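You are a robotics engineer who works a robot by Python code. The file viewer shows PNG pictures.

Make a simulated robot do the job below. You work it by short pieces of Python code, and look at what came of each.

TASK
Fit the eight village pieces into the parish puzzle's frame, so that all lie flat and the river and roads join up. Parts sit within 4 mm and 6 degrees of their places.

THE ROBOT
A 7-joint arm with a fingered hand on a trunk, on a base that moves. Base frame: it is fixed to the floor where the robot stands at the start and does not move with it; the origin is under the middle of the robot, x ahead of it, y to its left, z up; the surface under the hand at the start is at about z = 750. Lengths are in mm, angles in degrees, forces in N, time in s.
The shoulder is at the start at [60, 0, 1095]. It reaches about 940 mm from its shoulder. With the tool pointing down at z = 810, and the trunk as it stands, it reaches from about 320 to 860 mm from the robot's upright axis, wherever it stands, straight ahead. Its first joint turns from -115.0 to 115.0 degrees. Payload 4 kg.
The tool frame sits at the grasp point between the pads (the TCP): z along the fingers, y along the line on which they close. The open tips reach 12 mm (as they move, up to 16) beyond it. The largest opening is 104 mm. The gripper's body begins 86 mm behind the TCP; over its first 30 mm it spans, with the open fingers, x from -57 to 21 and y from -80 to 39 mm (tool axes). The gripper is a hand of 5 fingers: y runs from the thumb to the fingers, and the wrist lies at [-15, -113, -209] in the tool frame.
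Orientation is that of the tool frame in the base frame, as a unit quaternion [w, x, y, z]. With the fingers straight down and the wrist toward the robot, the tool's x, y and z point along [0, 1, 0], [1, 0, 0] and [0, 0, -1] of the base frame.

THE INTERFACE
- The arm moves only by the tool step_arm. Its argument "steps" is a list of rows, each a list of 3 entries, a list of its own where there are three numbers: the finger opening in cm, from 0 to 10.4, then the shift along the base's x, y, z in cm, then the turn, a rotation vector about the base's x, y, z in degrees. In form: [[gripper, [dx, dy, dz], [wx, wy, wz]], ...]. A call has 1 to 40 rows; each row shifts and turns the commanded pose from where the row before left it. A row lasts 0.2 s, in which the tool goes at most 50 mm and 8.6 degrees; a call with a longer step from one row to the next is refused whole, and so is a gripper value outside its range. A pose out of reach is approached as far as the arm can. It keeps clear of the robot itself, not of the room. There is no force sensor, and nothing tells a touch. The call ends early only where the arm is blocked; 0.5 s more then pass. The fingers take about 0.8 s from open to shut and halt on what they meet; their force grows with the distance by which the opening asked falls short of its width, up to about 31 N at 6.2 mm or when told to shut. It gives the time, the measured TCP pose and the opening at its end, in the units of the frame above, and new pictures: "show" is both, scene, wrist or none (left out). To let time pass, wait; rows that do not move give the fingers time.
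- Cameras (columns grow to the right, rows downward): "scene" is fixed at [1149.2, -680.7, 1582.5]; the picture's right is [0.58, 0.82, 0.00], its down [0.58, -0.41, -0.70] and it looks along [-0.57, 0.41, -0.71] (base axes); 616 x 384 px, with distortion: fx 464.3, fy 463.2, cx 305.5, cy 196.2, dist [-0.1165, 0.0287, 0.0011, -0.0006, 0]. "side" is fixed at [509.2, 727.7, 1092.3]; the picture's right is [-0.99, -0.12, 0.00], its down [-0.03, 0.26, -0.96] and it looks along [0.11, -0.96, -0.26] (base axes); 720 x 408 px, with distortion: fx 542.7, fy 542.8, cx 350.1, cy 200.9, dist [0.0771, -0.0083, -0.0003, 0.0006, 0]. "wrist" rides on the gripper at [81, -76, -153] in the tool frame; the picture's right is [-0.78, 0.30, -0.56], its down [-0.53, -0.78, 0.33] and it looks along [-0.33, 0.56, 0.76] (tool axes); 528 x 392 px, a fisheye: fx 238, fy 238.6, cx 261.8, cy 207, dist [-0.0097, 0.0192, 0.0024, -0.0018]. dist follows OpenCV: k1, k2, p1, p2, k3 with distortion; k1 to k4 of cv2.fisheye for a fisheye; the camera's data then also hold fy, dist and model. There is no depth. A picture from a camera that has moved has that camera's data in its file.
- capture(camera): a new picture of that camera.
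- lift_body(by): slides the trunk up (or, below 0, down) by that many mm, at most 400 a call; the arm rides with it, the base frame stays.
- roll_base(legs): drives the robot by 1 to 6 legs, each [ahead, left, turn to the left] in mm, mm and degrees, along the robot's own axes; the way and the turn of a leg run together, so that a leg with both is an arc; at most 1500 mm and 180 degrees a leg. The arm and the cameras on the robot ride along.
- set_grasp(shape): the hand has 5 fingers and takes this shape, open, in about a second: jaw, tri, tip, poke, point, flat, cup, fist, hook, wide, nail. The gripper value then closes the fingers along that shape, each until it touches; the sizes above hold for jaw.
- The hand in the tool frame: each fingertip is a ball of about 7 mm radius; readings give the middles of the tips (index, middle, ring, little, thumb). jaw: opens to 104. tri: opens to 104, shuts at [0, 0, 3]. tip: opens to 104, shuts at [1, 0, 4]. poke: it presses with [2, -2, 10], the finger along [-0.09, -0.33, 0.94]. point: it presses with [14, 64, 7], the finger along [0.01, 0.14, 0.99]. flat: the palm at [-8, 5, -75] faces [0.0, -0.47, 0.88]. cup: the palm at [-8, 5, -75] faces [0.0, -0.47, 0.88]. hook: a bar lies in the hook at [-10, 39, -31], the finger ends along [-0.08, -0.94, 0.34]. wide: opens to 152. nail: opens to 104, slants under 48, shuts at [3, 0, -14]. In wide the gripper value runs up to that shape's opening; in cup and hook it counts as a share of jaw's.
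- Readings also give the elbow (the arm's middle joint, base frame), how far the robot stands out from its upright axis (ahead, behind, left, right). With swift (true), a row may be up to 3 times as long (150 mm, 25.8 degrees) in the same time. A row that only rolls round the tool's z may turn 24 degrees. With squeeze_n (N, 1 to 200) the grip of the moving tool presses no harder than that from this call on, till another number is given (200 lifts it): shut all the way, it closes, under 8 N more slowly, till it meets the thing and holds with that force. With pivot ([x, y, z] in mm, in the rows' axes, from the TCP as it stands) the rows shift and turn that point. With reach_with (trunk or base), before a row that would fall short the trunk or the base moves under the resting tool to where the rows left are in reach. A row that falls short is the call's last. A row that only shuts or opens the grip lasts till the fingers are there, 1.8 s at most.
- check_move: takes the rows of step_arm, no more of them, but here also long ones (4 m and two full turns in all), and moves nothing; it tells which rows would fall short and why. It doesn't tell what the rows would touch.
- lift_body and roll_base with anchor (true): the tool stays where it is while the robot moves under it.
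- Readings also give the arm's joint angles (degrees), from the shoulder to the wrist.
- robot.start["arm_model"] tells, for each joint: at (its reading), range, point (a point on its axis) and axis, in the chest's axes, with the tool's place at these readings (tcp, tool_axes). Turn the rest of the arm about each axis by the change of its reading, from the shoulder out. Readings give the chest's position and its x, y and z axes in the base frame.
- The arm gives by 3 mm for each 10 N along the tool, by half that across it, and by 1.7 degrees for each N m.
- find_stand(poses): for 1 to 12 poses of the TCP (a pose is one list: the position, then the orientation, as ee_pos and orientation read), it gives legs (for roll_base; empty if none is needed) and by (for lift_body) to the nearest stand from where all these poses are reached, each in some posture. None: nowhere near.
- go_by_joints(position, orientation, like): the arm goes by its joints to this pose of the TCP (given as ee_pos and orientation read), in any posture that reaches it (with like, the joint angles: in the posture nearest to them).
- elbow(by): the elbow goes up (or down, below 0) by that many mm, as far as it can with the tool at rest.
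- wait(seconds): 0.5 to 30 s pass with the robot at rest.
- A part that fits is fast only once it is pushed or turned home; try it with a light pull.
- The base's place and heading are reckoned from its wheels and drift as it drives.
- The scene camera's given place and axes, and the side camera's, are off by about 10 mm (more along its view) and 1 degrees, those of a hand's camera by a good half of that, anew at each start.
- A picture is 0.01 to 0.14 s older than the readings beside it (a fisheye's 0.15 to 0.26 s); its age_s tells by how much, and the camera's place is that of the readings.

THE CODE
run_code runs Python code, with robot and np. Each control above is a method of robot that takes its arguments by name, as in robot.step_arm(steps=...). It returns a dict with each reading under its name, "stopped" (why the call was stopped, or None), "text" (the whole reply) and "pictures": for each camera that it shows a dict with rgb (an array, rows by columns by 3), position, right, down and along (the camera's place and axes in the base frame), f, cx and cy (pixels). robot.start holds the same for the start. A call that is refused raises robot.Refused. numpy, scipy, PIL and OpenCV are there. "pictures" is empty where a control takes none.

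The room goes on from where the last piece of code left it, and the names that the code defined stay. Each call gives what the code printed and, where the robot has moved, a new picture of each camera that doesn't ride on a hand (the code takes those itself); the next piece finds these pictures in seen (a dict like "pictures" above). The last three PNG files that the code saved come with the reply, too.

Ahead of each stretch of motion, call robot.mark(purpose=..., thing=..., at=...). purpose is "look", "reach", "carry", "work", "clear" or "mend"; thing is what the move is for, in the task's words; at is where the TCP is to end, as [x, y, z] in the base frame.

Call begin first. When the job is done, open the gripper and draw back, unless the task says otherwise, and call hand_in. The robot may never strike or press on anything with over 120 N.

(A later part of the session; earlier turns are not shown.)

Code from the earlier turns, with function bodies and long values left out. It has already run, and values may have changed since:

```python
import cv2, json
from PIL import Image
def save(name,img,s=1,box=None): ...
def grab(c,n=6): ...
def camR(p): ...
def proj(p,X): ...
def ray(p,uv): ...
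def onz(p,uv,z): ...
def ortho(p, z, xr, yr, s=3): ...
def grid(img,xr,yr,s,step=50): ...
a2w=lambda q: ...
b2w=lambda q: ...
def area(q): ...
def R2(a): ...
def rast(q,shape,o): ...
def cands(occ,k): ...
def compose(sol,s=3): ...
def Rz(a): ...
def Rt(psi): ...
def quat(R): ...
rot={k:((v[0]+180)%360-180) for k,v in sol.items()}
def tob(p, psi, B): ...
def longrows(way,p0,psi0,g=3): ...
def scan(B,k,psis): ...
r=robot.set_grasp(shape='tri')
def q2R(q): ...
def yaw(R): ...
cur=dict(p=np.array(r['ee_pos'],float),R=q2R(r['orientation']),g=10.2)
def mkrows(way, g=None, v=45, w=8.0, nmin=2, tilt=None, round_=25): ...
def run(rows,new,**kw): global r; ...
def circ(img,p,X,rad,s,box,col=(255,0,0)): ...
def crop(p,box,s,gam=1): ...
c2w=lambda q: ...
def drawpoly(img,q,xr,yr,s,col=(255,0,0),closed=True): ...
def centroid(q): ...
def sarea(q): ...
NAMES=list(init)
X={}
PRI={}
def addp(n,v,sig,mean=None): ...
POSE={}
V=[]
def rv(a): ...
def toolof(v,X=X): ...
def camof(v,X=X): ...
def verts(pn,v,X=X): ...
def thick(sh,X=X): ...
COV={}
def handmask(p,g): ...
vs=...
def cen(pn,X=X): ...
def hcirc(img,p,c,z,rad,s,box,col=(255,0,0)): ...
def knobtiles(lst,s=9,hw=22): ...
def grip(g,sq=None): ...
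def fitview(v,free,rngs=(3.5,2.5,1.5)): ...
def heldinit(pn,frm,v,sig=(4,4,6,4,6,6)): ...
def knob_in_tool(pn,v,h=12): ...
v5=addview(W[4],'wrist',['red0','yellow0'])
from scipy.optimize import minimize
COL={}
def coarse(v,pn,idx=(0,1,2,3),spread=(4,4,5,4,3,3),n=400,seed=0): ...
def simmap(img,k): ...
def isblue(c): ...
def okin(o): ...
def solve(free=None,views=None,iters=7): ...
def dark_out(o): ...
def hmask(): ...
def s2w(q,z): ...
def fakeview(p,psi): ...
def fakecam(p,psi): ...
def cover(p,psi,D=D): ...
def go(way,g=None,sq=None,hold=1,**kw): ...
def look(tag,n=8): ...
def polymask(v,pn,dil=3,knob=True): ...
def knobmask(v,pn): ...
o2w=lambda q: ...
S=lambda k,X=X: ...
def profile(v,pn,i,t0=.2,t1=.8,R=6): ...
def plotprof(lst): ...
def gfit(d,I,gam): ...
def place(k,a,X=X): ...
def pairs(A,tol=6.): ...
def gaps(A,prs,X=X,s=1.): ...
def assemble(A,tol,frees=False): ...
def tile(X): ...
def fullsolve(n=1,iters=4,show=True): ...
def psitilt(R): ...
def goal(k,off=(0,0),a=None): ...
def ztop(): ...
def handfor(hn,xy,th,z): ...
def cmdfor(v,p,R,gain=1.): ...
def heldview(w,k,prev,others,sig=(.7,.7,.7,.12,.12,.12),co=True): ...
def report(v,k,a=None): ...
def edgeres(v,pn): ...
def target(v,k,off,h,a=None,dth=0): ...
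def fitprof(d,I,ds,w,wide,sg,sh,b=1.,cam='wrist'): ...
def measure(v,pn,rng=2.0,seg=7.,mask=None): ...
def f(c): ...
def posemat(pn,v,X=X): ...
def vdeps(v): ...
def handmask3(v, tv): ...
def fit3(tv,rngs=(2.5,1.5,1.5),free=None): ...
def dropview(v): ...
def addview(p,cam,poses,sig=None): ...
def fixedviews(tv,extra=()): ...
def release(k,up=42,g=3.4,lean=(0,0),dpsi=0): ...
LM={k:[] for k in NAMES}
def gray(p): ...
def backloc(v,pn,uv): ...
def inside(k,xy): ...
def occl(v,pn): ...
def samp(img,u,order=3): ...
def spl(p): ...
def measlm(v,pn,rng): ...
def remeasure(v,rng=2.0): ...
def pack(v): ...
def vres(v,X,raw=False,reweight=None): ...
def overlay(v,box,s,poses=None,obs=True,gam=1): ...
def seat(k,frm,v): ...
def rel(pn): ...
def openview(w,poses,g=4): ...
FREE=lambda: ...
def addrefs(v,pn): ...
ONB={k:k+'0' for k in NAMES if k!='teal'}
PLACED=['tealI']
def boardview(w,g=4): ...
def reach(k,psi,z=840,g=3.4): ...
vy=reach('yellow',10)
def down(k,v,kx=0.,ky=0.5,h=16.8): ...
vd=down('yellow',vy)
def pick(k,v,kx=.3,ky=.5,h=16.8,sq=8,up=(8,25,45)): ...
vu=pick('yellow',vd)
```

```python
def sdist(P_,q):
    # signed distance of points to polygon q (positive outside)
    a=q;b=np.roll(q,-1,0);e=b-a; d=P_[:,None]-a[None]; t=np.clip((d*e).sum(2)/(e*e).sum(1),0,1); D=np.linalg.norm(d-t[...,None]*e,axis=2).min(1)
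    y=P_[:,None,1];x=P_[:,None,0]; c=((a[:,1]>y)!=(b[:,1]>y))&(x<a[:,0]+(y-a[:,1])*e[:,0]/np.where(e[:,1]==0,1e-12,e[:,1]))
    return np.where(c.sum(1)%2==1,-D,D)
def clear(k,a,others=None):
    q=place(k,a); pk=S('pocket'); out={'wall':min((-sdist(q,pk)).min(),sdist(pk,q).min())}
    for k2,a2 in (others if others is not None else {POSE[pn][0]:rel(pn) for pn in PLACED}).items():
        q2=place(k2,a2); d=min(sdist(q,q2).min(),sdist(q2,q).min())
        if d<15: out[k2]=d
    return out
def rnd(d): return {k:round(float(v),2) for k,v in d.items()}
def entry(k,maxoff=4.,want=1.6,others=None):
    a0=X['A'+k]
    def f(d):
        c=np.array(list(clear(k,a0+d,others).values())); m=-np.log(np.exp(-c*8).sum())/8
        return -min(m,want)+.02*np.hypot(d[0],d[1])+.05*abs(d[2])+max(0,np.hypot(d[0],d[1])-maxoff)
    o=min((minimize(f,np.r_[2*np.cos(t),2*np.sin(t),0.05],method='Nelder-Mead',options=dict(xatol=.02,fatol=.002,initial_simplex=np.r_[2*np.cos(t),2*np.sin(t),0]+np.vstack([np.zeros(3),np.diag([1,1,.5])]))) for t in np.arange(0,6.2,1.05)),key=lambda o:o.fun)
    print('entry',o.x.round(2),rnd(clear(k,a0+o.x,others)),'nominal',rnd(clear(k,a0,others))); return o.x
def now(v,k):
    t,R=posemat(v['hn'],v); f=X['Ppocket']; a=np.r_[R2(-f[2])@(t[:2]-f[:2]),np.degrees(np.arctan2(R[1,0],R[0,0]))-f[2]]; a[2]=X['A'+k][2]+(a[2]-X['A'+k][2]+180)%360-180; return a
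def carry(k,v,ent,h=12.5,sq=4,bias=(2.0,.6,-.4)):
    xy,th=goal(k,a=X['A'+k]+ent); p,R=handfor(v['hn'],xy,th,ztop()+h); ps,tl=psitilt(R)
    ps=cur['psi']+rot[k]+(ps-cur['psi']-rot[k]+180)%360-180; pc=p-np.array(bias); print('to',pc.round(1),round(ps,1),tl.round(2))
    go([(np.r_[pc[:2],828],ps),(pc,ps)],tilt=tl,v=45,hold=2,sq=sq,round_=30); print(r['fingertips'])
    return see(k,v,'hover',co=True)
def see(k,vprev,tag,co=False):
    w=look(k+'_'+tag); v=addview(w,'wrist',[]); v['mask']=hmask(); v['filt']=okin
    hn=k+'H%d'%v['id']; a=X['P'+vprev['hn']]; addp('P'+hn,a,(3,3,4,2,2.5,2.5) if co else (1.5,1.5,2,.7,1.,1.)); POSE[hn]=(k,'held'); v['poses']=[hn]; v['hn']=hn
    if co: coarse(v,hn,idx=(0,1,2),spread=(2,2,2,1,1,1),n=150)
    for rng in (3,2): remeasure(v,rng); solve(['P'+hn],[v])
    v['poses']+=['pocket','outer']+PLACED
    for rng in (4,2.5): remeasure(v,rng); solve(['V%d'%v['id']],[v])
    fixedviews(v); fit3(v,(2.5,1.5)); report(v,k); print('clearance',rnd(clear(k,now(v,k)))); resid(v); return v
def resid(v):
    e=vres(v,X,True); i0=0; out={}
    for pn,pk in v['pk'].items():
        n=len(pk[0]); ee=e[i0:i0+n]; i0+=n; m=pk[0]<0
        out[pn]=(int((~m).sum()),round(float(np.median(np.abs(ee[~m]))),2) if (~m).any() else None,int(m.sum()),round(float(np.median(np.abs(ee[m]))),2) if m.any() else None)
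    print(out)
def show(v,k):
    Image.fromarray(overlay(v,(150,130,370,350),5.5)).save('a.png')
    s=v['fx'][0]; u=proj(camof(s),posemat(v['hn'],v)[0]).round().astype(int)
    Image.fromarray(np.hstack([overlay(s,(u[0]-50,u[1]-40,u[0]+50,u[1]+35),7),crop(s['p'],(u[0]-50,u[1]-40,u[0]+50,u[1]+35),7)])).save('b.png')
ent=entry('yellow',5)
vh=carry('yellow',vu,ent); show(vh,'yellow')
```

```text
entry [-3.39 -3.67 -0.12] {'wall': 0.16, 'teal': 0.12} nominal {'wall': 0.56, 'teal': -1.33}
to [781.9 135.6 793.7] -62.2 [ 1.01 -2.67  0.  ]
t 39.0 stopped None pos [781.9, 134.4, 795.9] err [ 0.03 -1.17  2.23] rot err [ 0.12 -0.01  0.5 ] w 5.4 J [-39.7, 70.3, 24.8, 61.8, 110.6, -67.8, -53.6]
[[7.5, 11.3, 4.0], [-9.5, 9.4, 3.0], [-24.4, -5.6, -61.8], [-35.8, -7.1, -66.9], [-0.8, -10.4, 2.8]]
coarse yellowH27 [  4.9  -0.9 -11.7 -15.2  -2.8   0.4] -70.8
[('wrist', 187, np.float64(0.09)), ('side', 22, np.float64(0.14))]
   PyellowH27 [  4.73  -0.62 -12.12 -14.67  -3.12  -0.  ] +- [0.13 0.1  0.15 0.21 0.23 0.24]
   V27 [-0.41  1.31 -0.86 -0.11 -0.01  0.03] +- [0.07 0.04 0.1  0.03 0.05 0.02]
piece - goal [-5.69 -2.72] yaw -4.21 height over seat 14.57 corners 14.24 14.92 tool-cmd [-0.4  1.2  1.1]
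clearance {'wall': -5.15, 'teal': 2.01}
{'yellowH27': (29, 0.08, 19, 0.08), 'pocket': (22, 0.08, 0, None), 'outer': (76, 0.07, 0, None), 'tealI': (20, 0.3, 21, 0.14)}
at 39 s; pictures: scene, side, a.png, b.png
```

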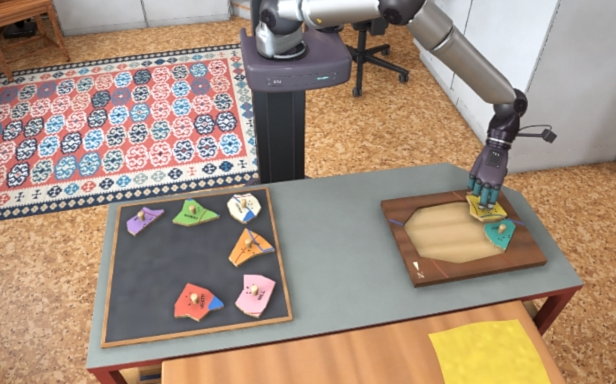

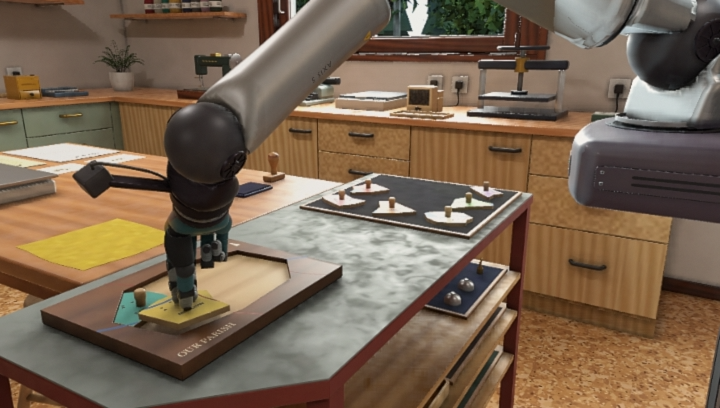

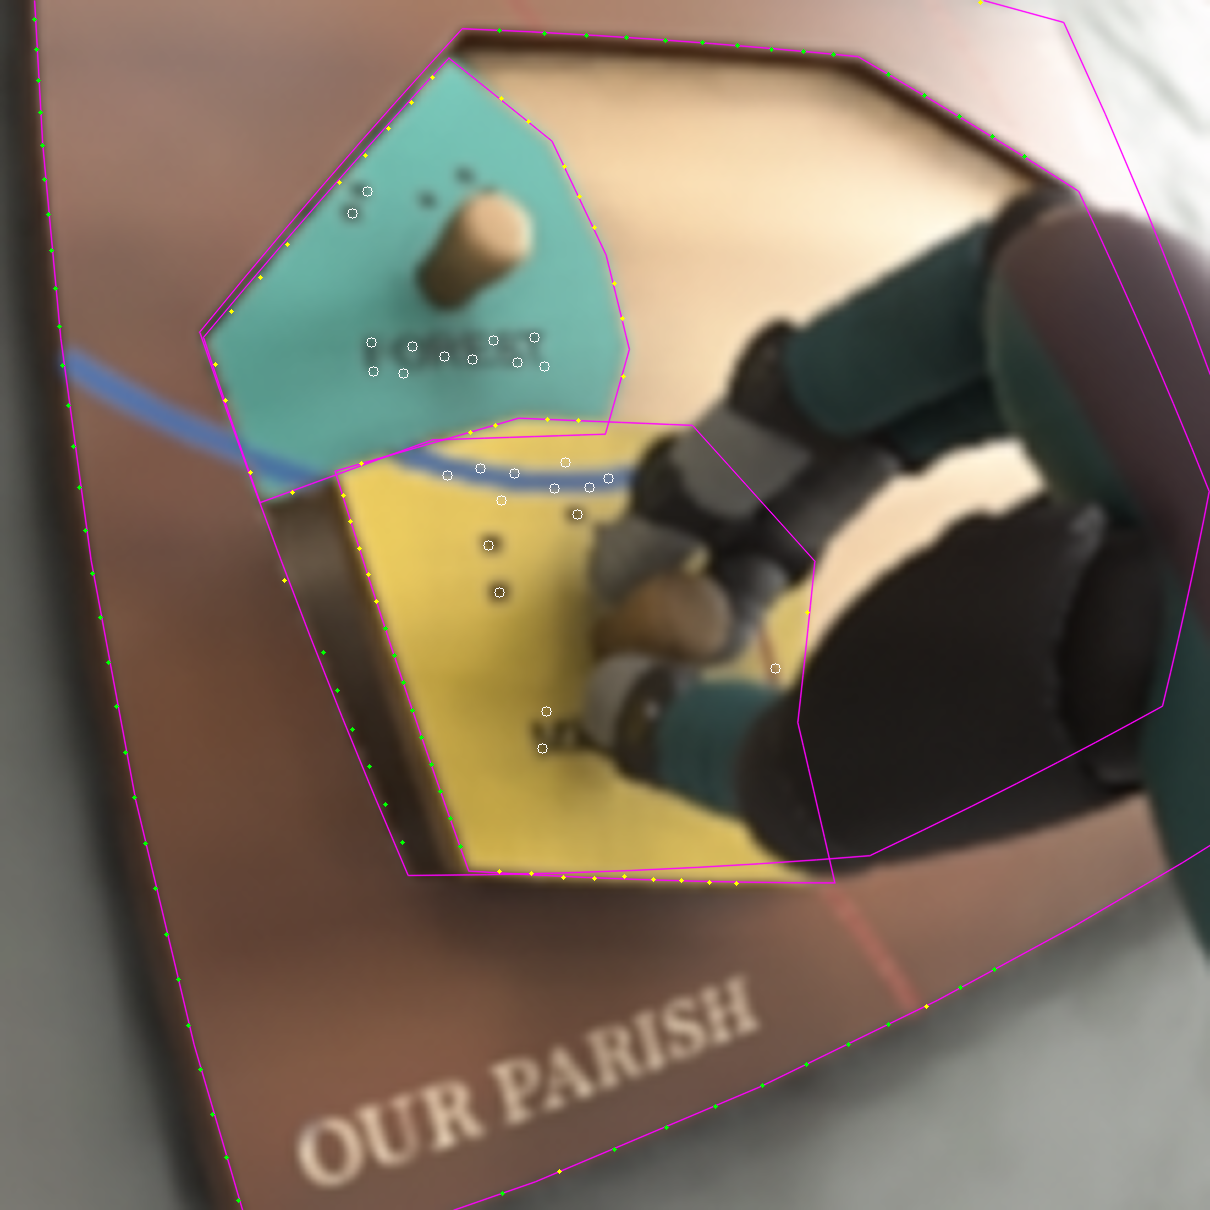

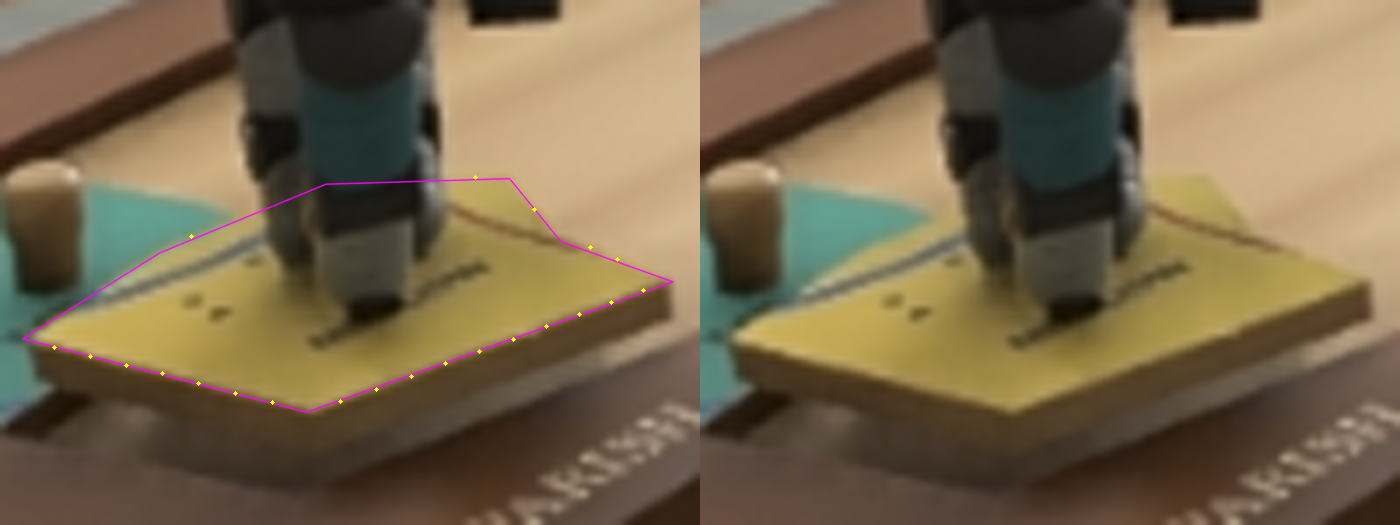

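```python
fullsolve(1); report(vh,'yellow'); print('teal',(rel('tealI')-X['Ateal']).round(2),rnd(clear('teal',rel('tealI'),{})))
print(rnd(clear('yellow',X['Ayellow'],{'teal':X['Ateal']})))
for m in (5,10,15,20,30): e=entry('yellow',m,want=2)
def mapimg(poses,s=5):
    im=np.full((230*s,290*s,3),255,np.uint8); drawpoly(im,S('pocket'),(-115,115),(-145,145),s,(0,0,0))
    for k,a in poses: drawpoly(im,place(k,a),(-115,115),(-145,145),s,tuple(int(c*.7) for c in COL[k]))
    return im
Image.fromarray(mapimg([('teal',rel('tealI')),('yellow',X['Ayellow']),('yellow',X['Ayellow']+entry('yellow',15,2))])).save('a.png')
```

```text
zb [762.69] [0.69]
zf [765.46] [0.71]
gap [0.65 0.78] [0.14 0.14]
Cwrist [ 6.53 -7.68 -1.79  0.02  0.22  0.26] [0.51 0.45 0.68 0.04 0.04 0.05]
Ppocket [7.8934e+02 3.8360e+01 2.4000e-01] [1.03 1.04 0.37]
piece - goal [-5.49 -2.65] yaw -4.34 height over seat 14.36 corners 13.87 14.87 tool-cmd [-0.22  0.9   1.18]
teal [-1.39  0.92 -0.56] {'wall': 0.04}
{'wall': 0.64, 'teal': 0.51}
entry [-3.41 -3.65 -0.12] {'wall': 0.14, 'teal': 0.14} nominal {'wall': 0.64, 'teal': -1.36}
entry [-6.05 -7.96 -0.12] {'wall': 0.61, 'teal': 0.6} nominal {'wall': 0.64, 'teal': -1.36}
entry [ -8.67 -12.23  -0.12] {'wall': 1.06, 'teal': 1.07} nominal {'wall': 0.64, 'teal': -1.36}
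entry [-11.28 -16.5   -0.12] {'wall': 1.53, 'teal': 1.53} nominal {'wall': 0.64, 'teal': -1.36}
entry [-15.11 -23.22   0.75] {'wall': 2.08, 'teal': 2.09} nominal {'wall': 0.64, 'teal': -1.36}
entry [ -8.67 -12.23  -0.12] {'wall': 1.06, 'teal': 1.07} nominal {'wall': 0.64, 'teal': -1.36}
at 39 s; pictures: a.png
```

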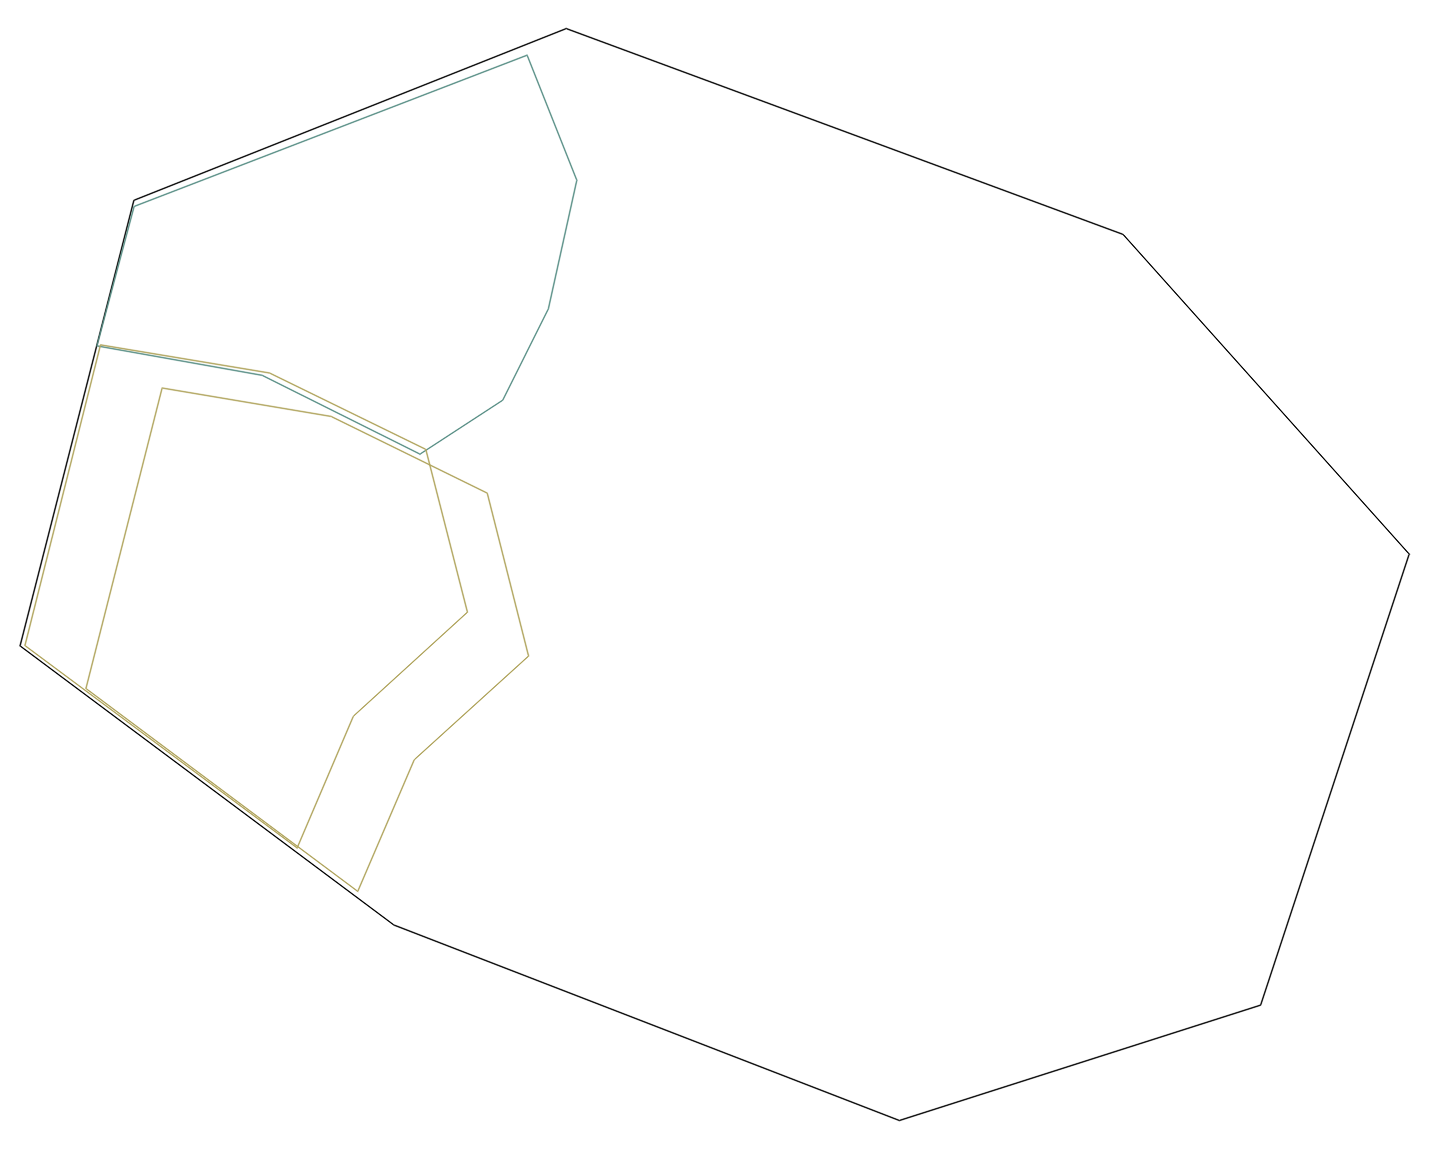

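```python
def enter(k,v,ent,h=1.2):
    a=X['A'+k]+ent; pc,ps,tl=target(v,k,(0,0),h,a=a); print('move',(pc-cur['p']).round(2),round(ps-cur['psi'],2),tl.round(2))
    rows,new=mkrows([(pc+[0,0,10.5-h],ps)],tilt=tl,v=14,w=5,nmin=1); c0=dict(cur); cur.update(new)
    rows2,new=mkrows([(pc,ps)],v=5); cur.update(c0)
    rows=rows+[[0.,[0,0,0],[0,0,0]]]*int(np.linalg.norm((pc-cur['p'])[:2])>4)+rows2+[[0.,[0,0,0],[0,0,0]]]*2
    c=robot.check_move(steps=rows); assert c['text'].startswith('every'),c['text']
    run(rows,new); return see(k,v,'low')
ent=entry('yellow',20,2)
vl=enter('yellow',vh,ent); show(vl,'yellow')
```

```text
entry [-11.28 -16.5   -0.12] {'wall': 1.53, 'teal': 1.53} nominal {'wall': 0.64, 'teal': -1.36}
move [ -6.01 -14.25 -13.12] 4.2 [ 1.85 -2.56 -0.  ]
t 41.1 stopped None pos [776.6, 121.2, 783.3] err [ 0.74 -0.12  2.75] rot err [-0.11 -0.16 -0.04] w 5.3 J [-37.8, 69.1, 24.1, 67.4, 107.5, -62.5, -52.6]
[('wrist', 196, np.float64(0.09)), ('side', 19, np.float64(0.17))]
   PyellowH29 [  4.63  -0.84 -10.59 -14.71  -3.15  -0.99] +- [0.14 0.1  0.16 0.22 0.25 0.27]
   V29 [-0.85 -1.38  0.41 -0.01 -0.02  0.12] +- [0.04 0.04 0.08 0.03 0.04 0.02]
piece - goal [-11.26 -17.06] yaw 1.06 height over seat 1.57 corners 0.78 2.38 tool-cmd [-0.09  0.56  1.54]
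clearance {'wall': 1.26, 'teal': 1.32}
{'yellowH29': (28, 0.11, 18, 0.07), 'pocket': (27, 0.06, 0, None), 'outer': (81, 0.06, 0, None), 'tealI': (21, 0.12, 21, 0.15)}
at 41 s; pictures: scene, side, a.png, b.png
```

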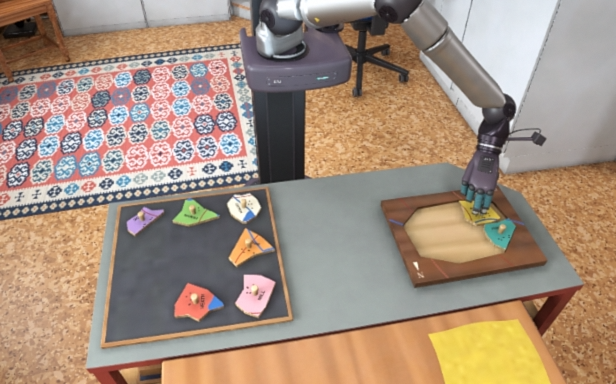

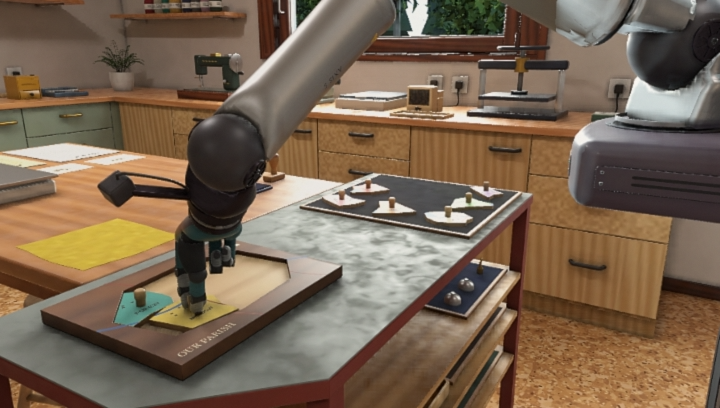

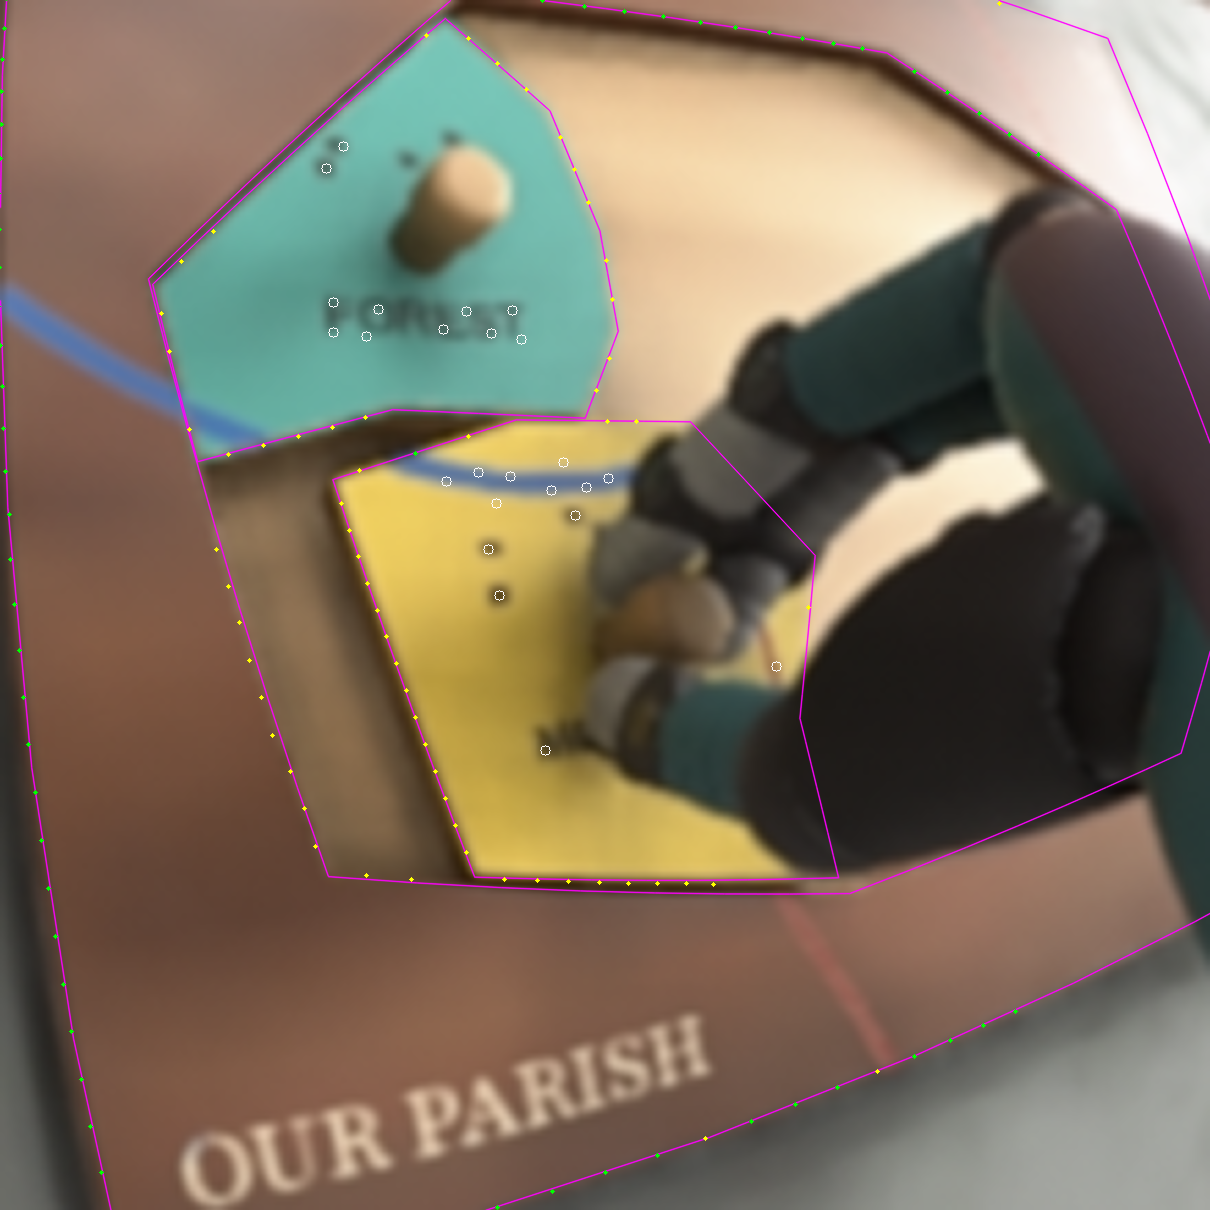

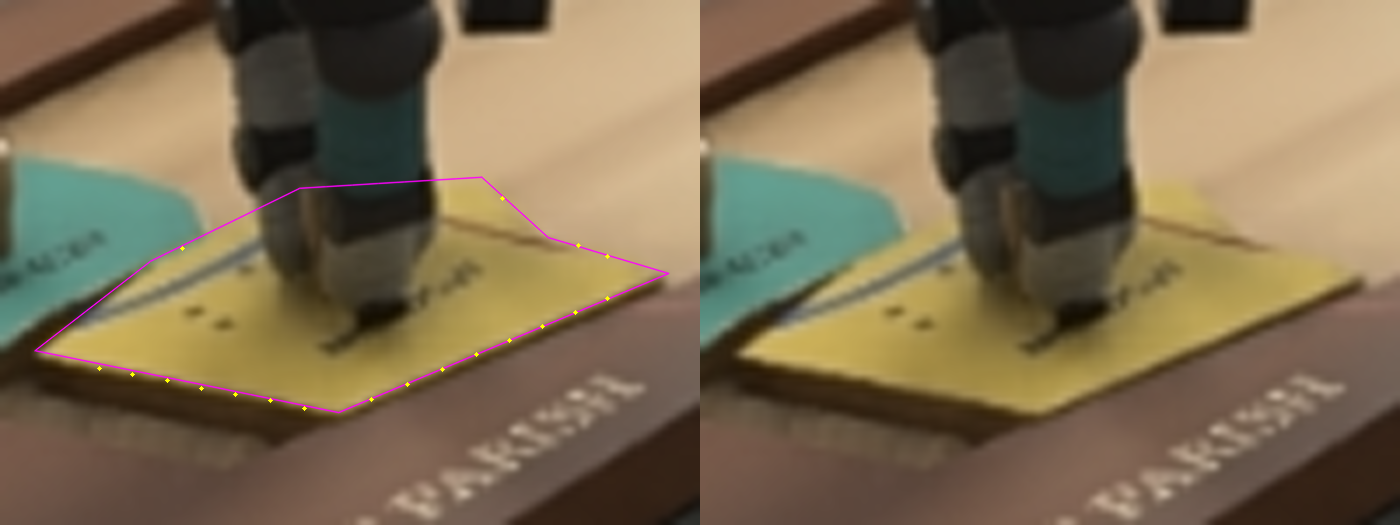

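```python
def newepoch(v,sig=(.5,.5,.5)):
    new=[]
    for pn in PLACED:
        k=POSE[pn][0]; n2=k+'I%d'%v['id']; addp('P'+n2,np.r_[X['P'+pn][:3],0,0,0],list(sig)+[.08,.05,.05]); POSE[n2]=(k,'in'); new.append(n2)
    v['poses']=[p for p in v['poses'] if p not in PLACED]+new; PLACED[:]=new; return ['P'+n for n in new]
def state():
    cu={POSE[pn][0]:rel(pn) for pn in PLACED}
    for pn in PLACED:
        k=POSE[pn][0]; print(k,(cu[k]-X['A'+k]).round(2),'+-',COV['P'+pn][:3].round(2) if 'P'+pn in COV else '',rnd(clear(k,cu[k],{a:b for a,b in cu.items() if a!=k})))
def slide(k,v,d,h=.1,vel=6):
    pc,ps,tl=target(v,k,(0,0),h,a=X['A'+k]+np.array(d)); print('move',(pc-cur['p']).round(2),round(ps-cur['psi'],2),tl.round(2))
    go([(pc,ps)],tilt=tl,v=vel,hold=2); v2=see(k,v,'set')
    fr=newepoch(v2); fit3(v2,(2.5,1.5),['P'+v2['hn'],'V%d'%v2['id']]+fr); report(v2,k); print('clearance',rnd(clear(k,now(v2,k)))); state(); return v2
vs_=slide('yellow',vl,(-.1,.4,0)); show(vs_,'yellow')
```

```text
move [11.4  17.29 -1.39] -1.1 [ 2.63 -1.96  0.  ]
t 43.0 stopped None pos [787.2, 138.5, 783.2] err [-0.06 -0.11  4.04] rot err [-0.06 -0.07  0.45] w 5.9 J [-39.5, 71.5, 24.2, 61.2, 110.4, -64.3, -55.9]
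yellow_set frames differ [1.7 2.  1.9 2.2 1.7 1.8 2.  0. ]
[('wrist', 183, np.float64(0.1)), ('side', 27, np.float64(0.14))]
   PyellowH31 [  4.83  -1.13 -10.02 -14.51  -2.88  -0.39] +- [0.13 0.1  0.15 0.2  0.23 0.25]
   V31 [-0.23 -1.03  0.41 -0.21 -0.41  0.14] +- [0.05 0.04 0.09 0.03 0.05 0.02]
piece - goal [-0.92 -0.12] yaw 0.97 height over seat 0.2 corners -0.21 0.56 tool-cmd [-0.83  0.39  1.44]
clearance {'wall': -0.46, 'teal': -0.95}
{'yellowH31': (31, 0.21, 20, 0.09), 'pocket': (15, 0.1, 0, None), 'outer': (77, 0.05, 0, None), 'tealI': (21, 0.18, 19, 0.16)}
[('wrist', 183, np.float64(0.07)), ('side', 25, np.float64(0.16))]
   PyellowH31 [  5.05  -1.32  -9.96 -14.97  -2.79  -0.95] +- [0.14 0.1  0.15 0.22 0.23 0.27]
   V31 [ 0.33 -1.11  0.99 -0.04 -0.13  0.07] +- [0.1  0.04 0.14 0.04 0.07 0.02]
   PtealI31 [ 8.5388e+02  1.1081e+02 -2.4990e+01 -0.0000e+00  1.0000e-02  1.0000e-02] +- [0.1  0.1  0.14 0.08 0.05 0.05]
piece - goal [-0.48 -0.43] yaw 0.94 height over seat 0.29 corners 0.08 0.55 tool-cmd [-0.27  0.3   2.03]
clearance {'wall': 0.09, 'teal': -0.31}
teal [-0.55  0.77  0.15] +- [0.1  0.1  0.14] {'wall': 0.31}
at 43 s; pictures: scene, side, a.png, b.png
```

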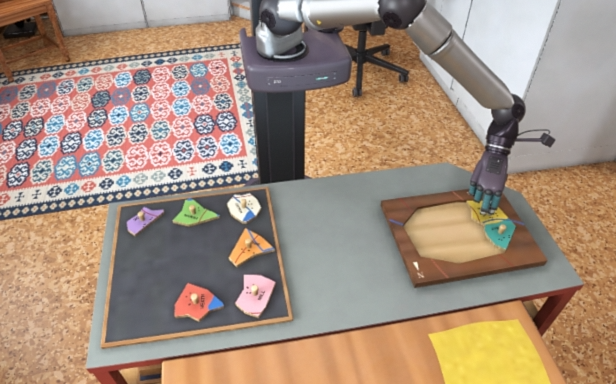

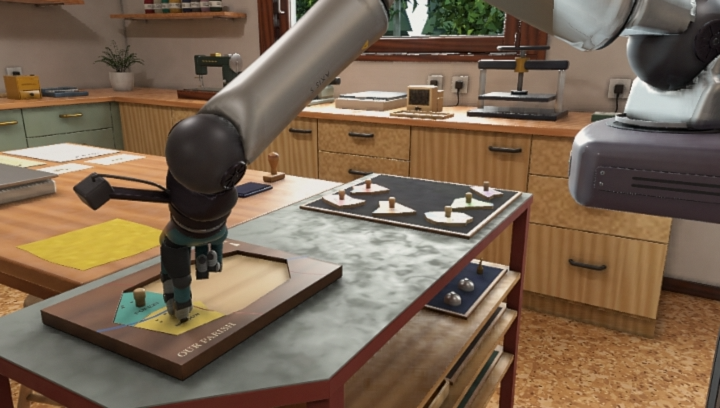

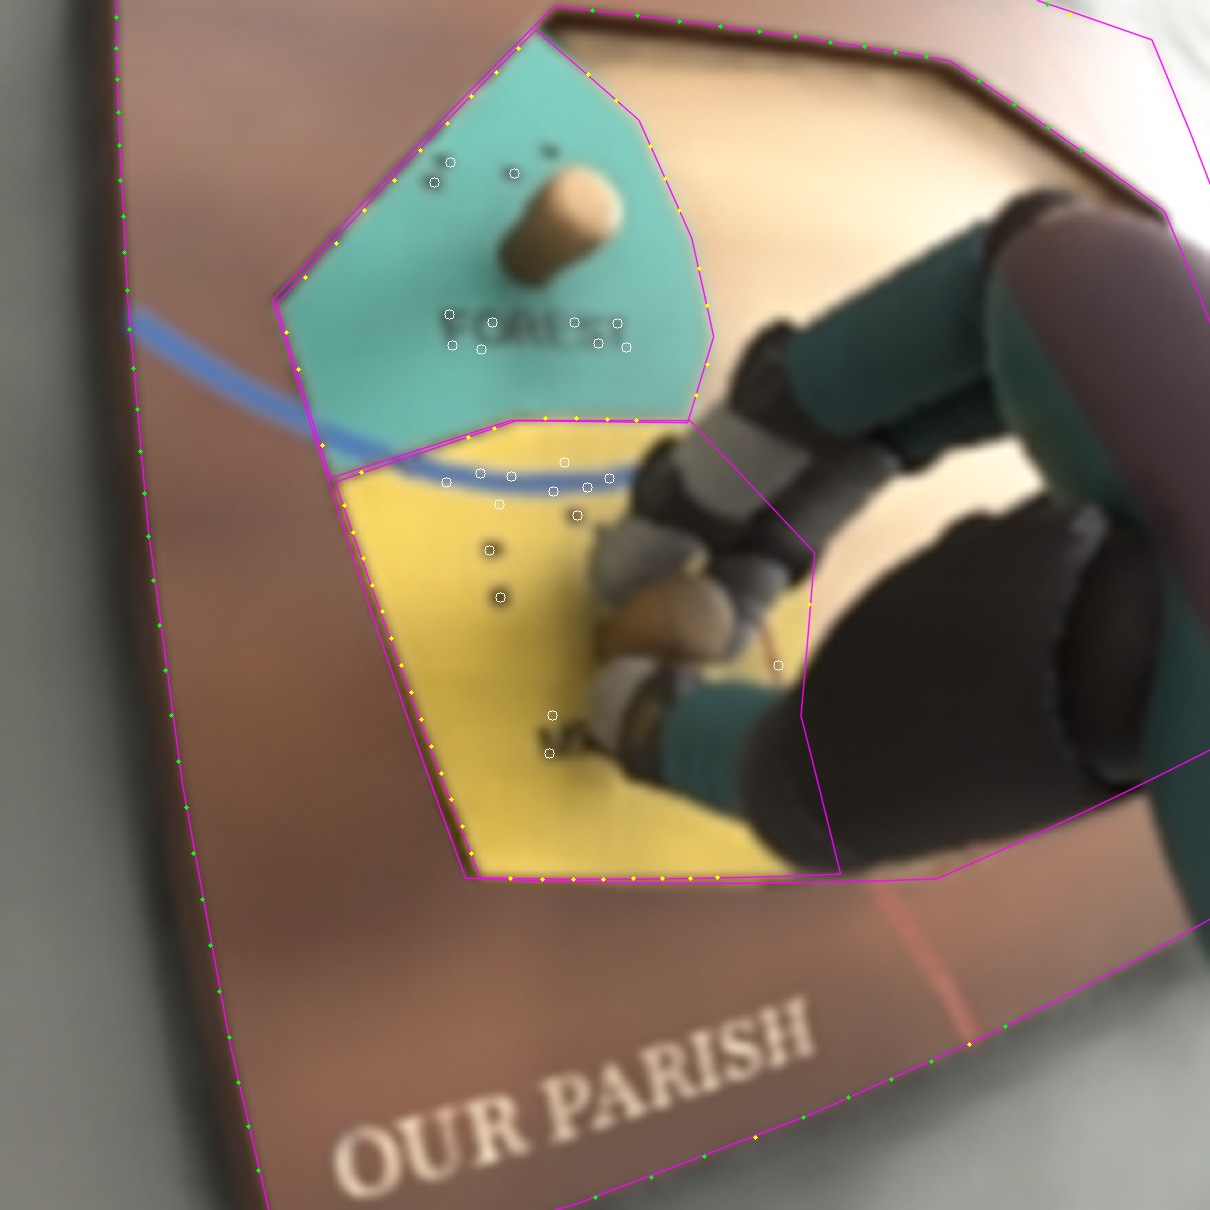

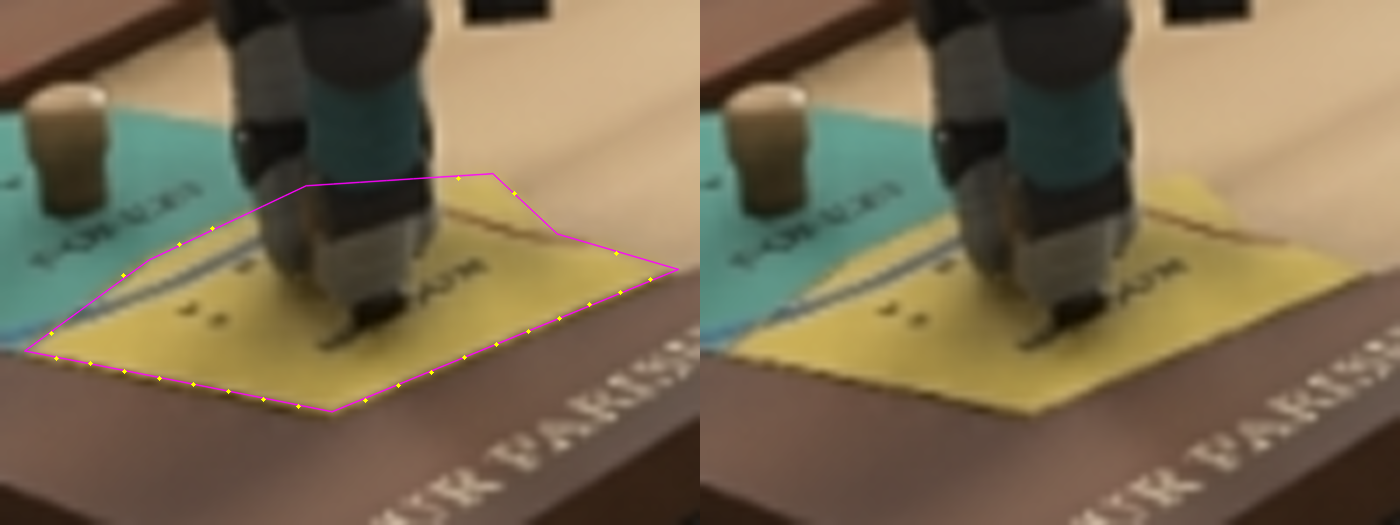

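```python
def letgo(k,v,d=None,h=0.,up=55,lean=(-22,-45),dpsi=3,g=3.4):
    rows=[]
    if d is not None:
        pc,ps,tl=target(v,k,(0,0),h,a=X['A'+k]+np.array(d)); print('move',(pc-cur['p']).round(2),round(ps-cur['psi'],2))
        rows,new=mkrows([(pc,ps)],v=3,nmin=2); run(rows+[[0.,[0,0,0],[0,0,0]]],new)
    robot.mark(purpose='clear',thing=k+' village piece',at=[float(a) for a in cur['p']+[lean[0],lean[1],up]])
    cur['g']=g
    rows,new=mkrows([(cur['p']+[0,0,24],cur['psi']),(cur['p']+[lean[0],lean[1],up],cur['psi']+dpsi)],v=28,tilt=(0,0,0),round_=8)
    rows=[[g,[0,0,0],[0,0,0]]]+rows+[[g,[0,0,0],[0,0,0]]]*2
    c=robot.check_move(steps=rows); assert c['text'].startswith('every'),c['text']
    run(rows,new); w=look(k+'_left')
    v2=openview(w,['pocket','outer']+PLACED); seat(k,v['hn'],v); PLACED.append(k+'I'); v2['poses'].append(k+'I')
    v2['poses']=[p for p in v2['poses'] if p!=k+'I']
    _m=v2['mask']; v2['mask']=_m|polymask(v2,k+'I',4)
    for rng in (4,2.5): remeasure(v2,rng); solve(['V%d'%v2['id']],[v2])
    v2['mask']=_m; v2['poses'].append(k+'I'); coarse(v2,k+'I',idx=(0,1,2),spread=(1,1,1,1,1,1),n=40) if k not in('white','orange') else None
    fr=newepoch(v2,(.7,.7,.7)); PRI[fr[-1]][1][:3]=3
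    s=addview(grab('side',6),'side',list(PLACED)); s['filt']=okin; s['infl']=2.; s['mask']=handmask3(s,v2); v2['fx']=[s]
    fit3(v2,(2.5,1.5),['V%d'%v2['id']]+fr); resid(v2); state(); return v2
vo=letgo('yellow',vs_,(0,.6,-.2),lean=(-25,-45))
Image.fromarray(overlay(vo,(90,130,330,370),5)).save('a.png')
Image.fromarray(crop(vo['fx'][0]['p'],(95,240,305,350),6)).save('b.png')
```

```text
move [ 0.61  1.13 -0.3 ] -1.14
t 43.7 stopped None pos [787.5, 139.0, 783.1] err [-0.37 -0.74  4.24] rot err [-0.44 -0.07  0.28] w 6.8 J [-39.8, 71.9, 24.2, 60.2, 110.8, -65.3, -55.5]
t 46.7 stopped None pos [763.8, 95.7, 835.9] err [0.93 0.96 2.04] rot err [-0.01 -0.36  0.26] w 35.0 J [-34.4, 61.0, 25.5, 73.7, 110.2, -65.0, -58.0]
coarse yellowI [789.1 135.2 -69.5   0.    0.    0. ] -93.7
[('wrist', 218, np.float64(0.11)), ('side', 33, np.float64(0.22))]
   V33 [ 0.85 -0.68  0.76  0.03  0.01  0.19] +- [0.13 0.09 0.15 0.05 0.07 0.02]
   PtealI33 [ 8.5395e+02  1.1093e+02 -2.4860e+01  1.0000e-02 -0.0000e+00  1.0000e-02] +- [0.09 0.09 0.14 0.08 0.05 0.05]
   PyellowI33 [ 7.8939e+02  1.3514e+02 -6.9420e+01  6.0000e-02  0.0000e+00 -1.0000e-02] +- [0.07 0.09 0.08 0.08 0.05 0.05]
{'pocket': (18, 0.03, 0, None), 'outer': (84, 0.1, 0, None), 'tealI33': (22, 0.37, 23, 0.08), 'yellowI33': (30, 0.17, 41, 0.12)}
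teal [-0.48  0.89  0.28] +- [0.09 0.09 0.14] {'wall': 0.18, 'yellow': -0.14}
yellow [-0.11  0.14  0.2 ] +- [0.07 0.09 0.08] {'wall': 0.38, 'teal': -0.14}
at 47 s; pictures: scene, side, a.png, b.png
```

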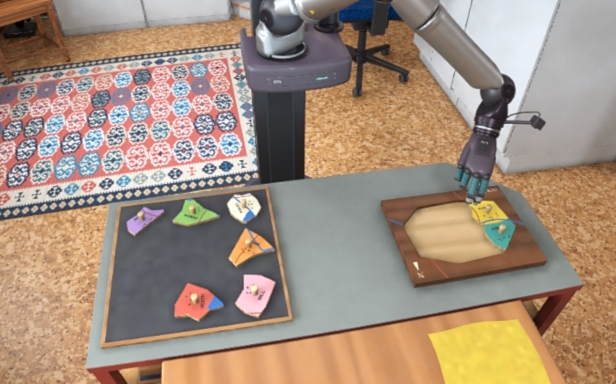

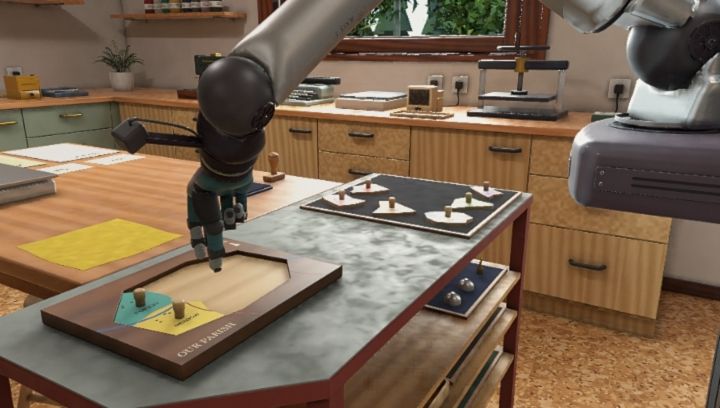

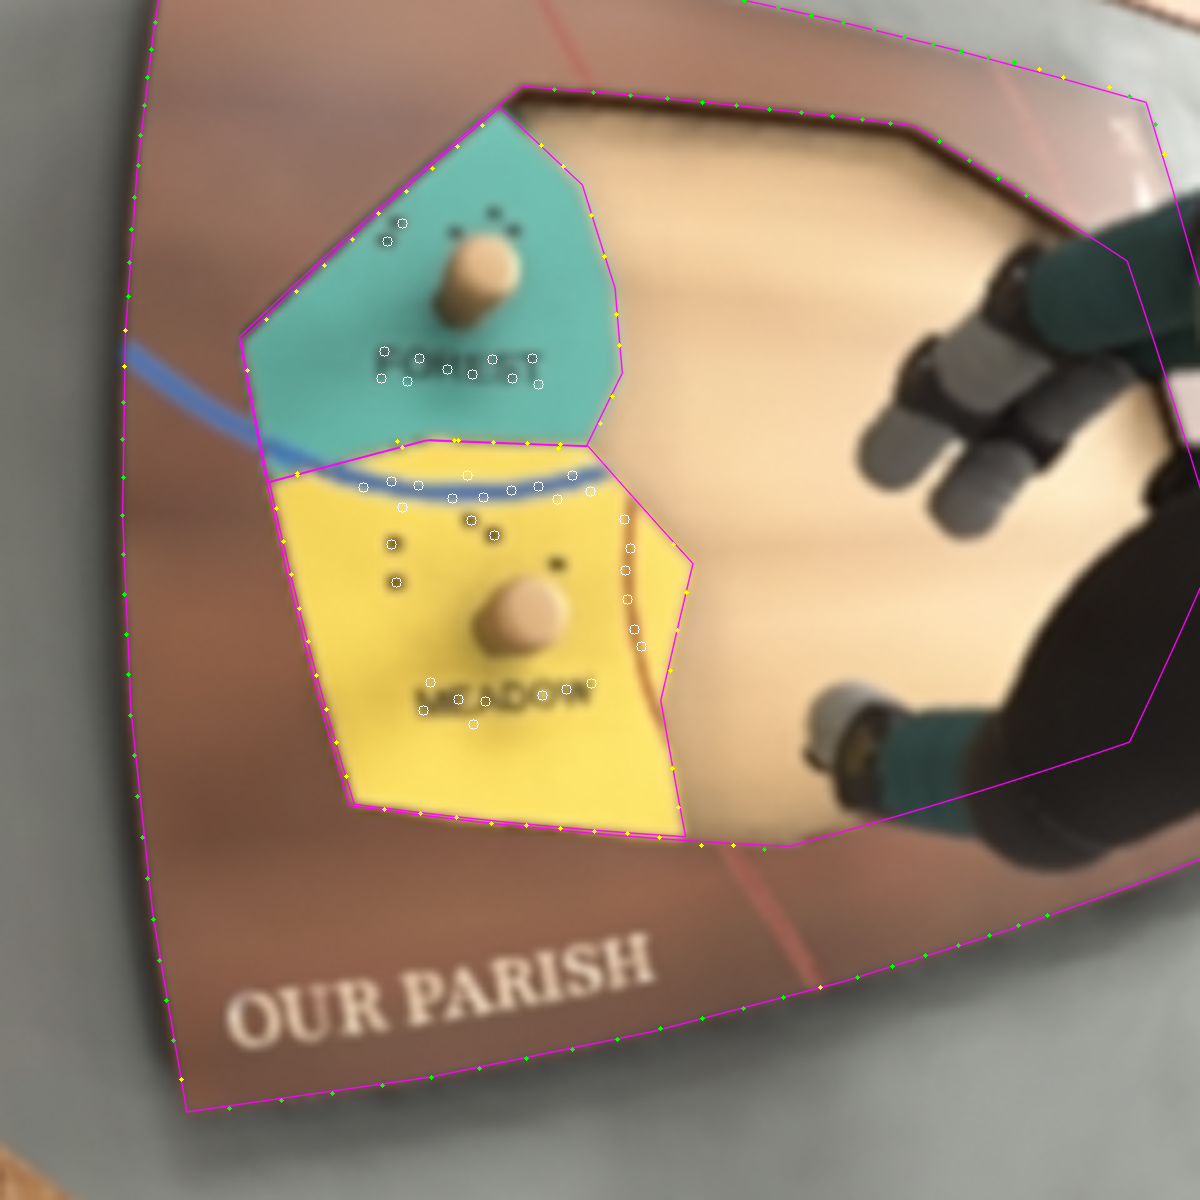

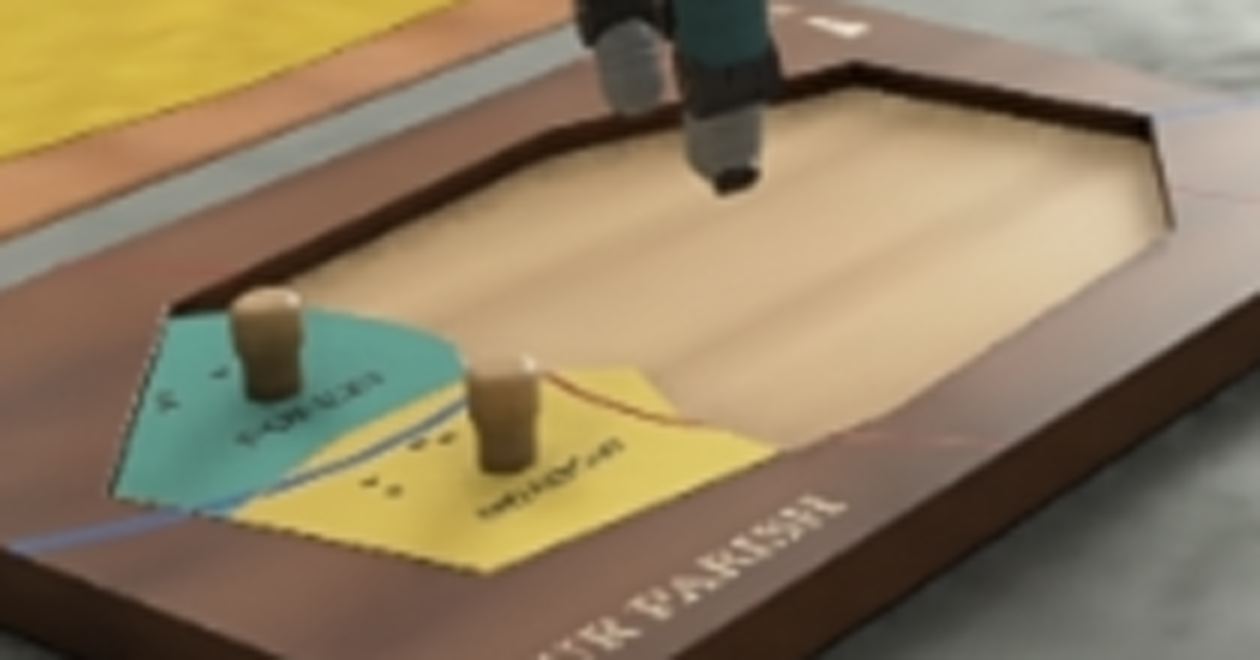

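```python
vp=reach('purple',-5)
e=vres(vp,X,True); assert np.median(np.abs(e))<.3 and sum(o['pn']=='purple0' for o in vp['obs'])>25
print(addrefs(vp,'purple0'))
def down(k,v,kx=-.2,ky=1.,h=16.8,b=(.8,.8,.8)):
    c=cen(ONB[k]); t,R=toolof(v); want=np.r_[c,X['zb'][0]+h]-R@np.array([kx,ky,0]); pc=want+(v['p']['cmd']['p']-t)-np.array(b)
    go([(np.r_[pc[:2],pc[2]+25],cur['psi']),(pc,cur['psi'])],v=25,hold=2,round_=10)
    v=boardview(look(k+'_down')); print('knob in tool',knob_in_tool(ONB[k],v).round(2)); return v
vd=down('purple',vp)
Image.fromarray(overlay(vd,(150,150,370,350),5)).save('a.png')
```

```text
t 51.9 stopped None pos [341.6, -563.9, 841.6] err [1.25 2.04 1.6 ] rot err [ 0.16 -0.01  0.06] w 35.0 J [97.6, 71.7, 60.9, 85.9, -30.4, 40.6, -64.2]
purple_pre n 150 med 0.093
   V35 [-1.51 -1.23 -0.29 -0.01 -0.12 -0.11] +- [0.05 0.07 0.11 0.03 0.02 0.02]
{'pink0': (11, 0.11), 'red0': (12, 0.14), 'orange0': (14, 0.08), 'white0': (16, 0.05), 'green0': (50, 0.09), 'purple0': (47, 0.11)}
knob in tool [-1.04  1.16 66.  ]
0
t 53.3 stopped None pos [339.8, -567.4, 778.8] err [0.25 0.05 0.8 ] rot err [ 0.16 -0.01 -0.11] w 35.0 J [95.7, 78.3, 57.1, 83.1, -32.2, 36.7, -67.4]
purple_down n 150 med 0.121
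   V36 [-0.    1.29  0.8  -0.03 -0.08 -0.05] +- [0.05 0.03 0.08 0.03 0.02 0.02]
{'pink0': (10, 0.14), 'red0': (10, 0.22), 'orange0': (16, 0.38), 'white0': (22, 0.13), 'green0': (56, 0.08), 'purple0': (36, 0.1)}
knob in tool [-0.56  0.21  5.06]
at 53 s; pictures: scene, side, a.png
```

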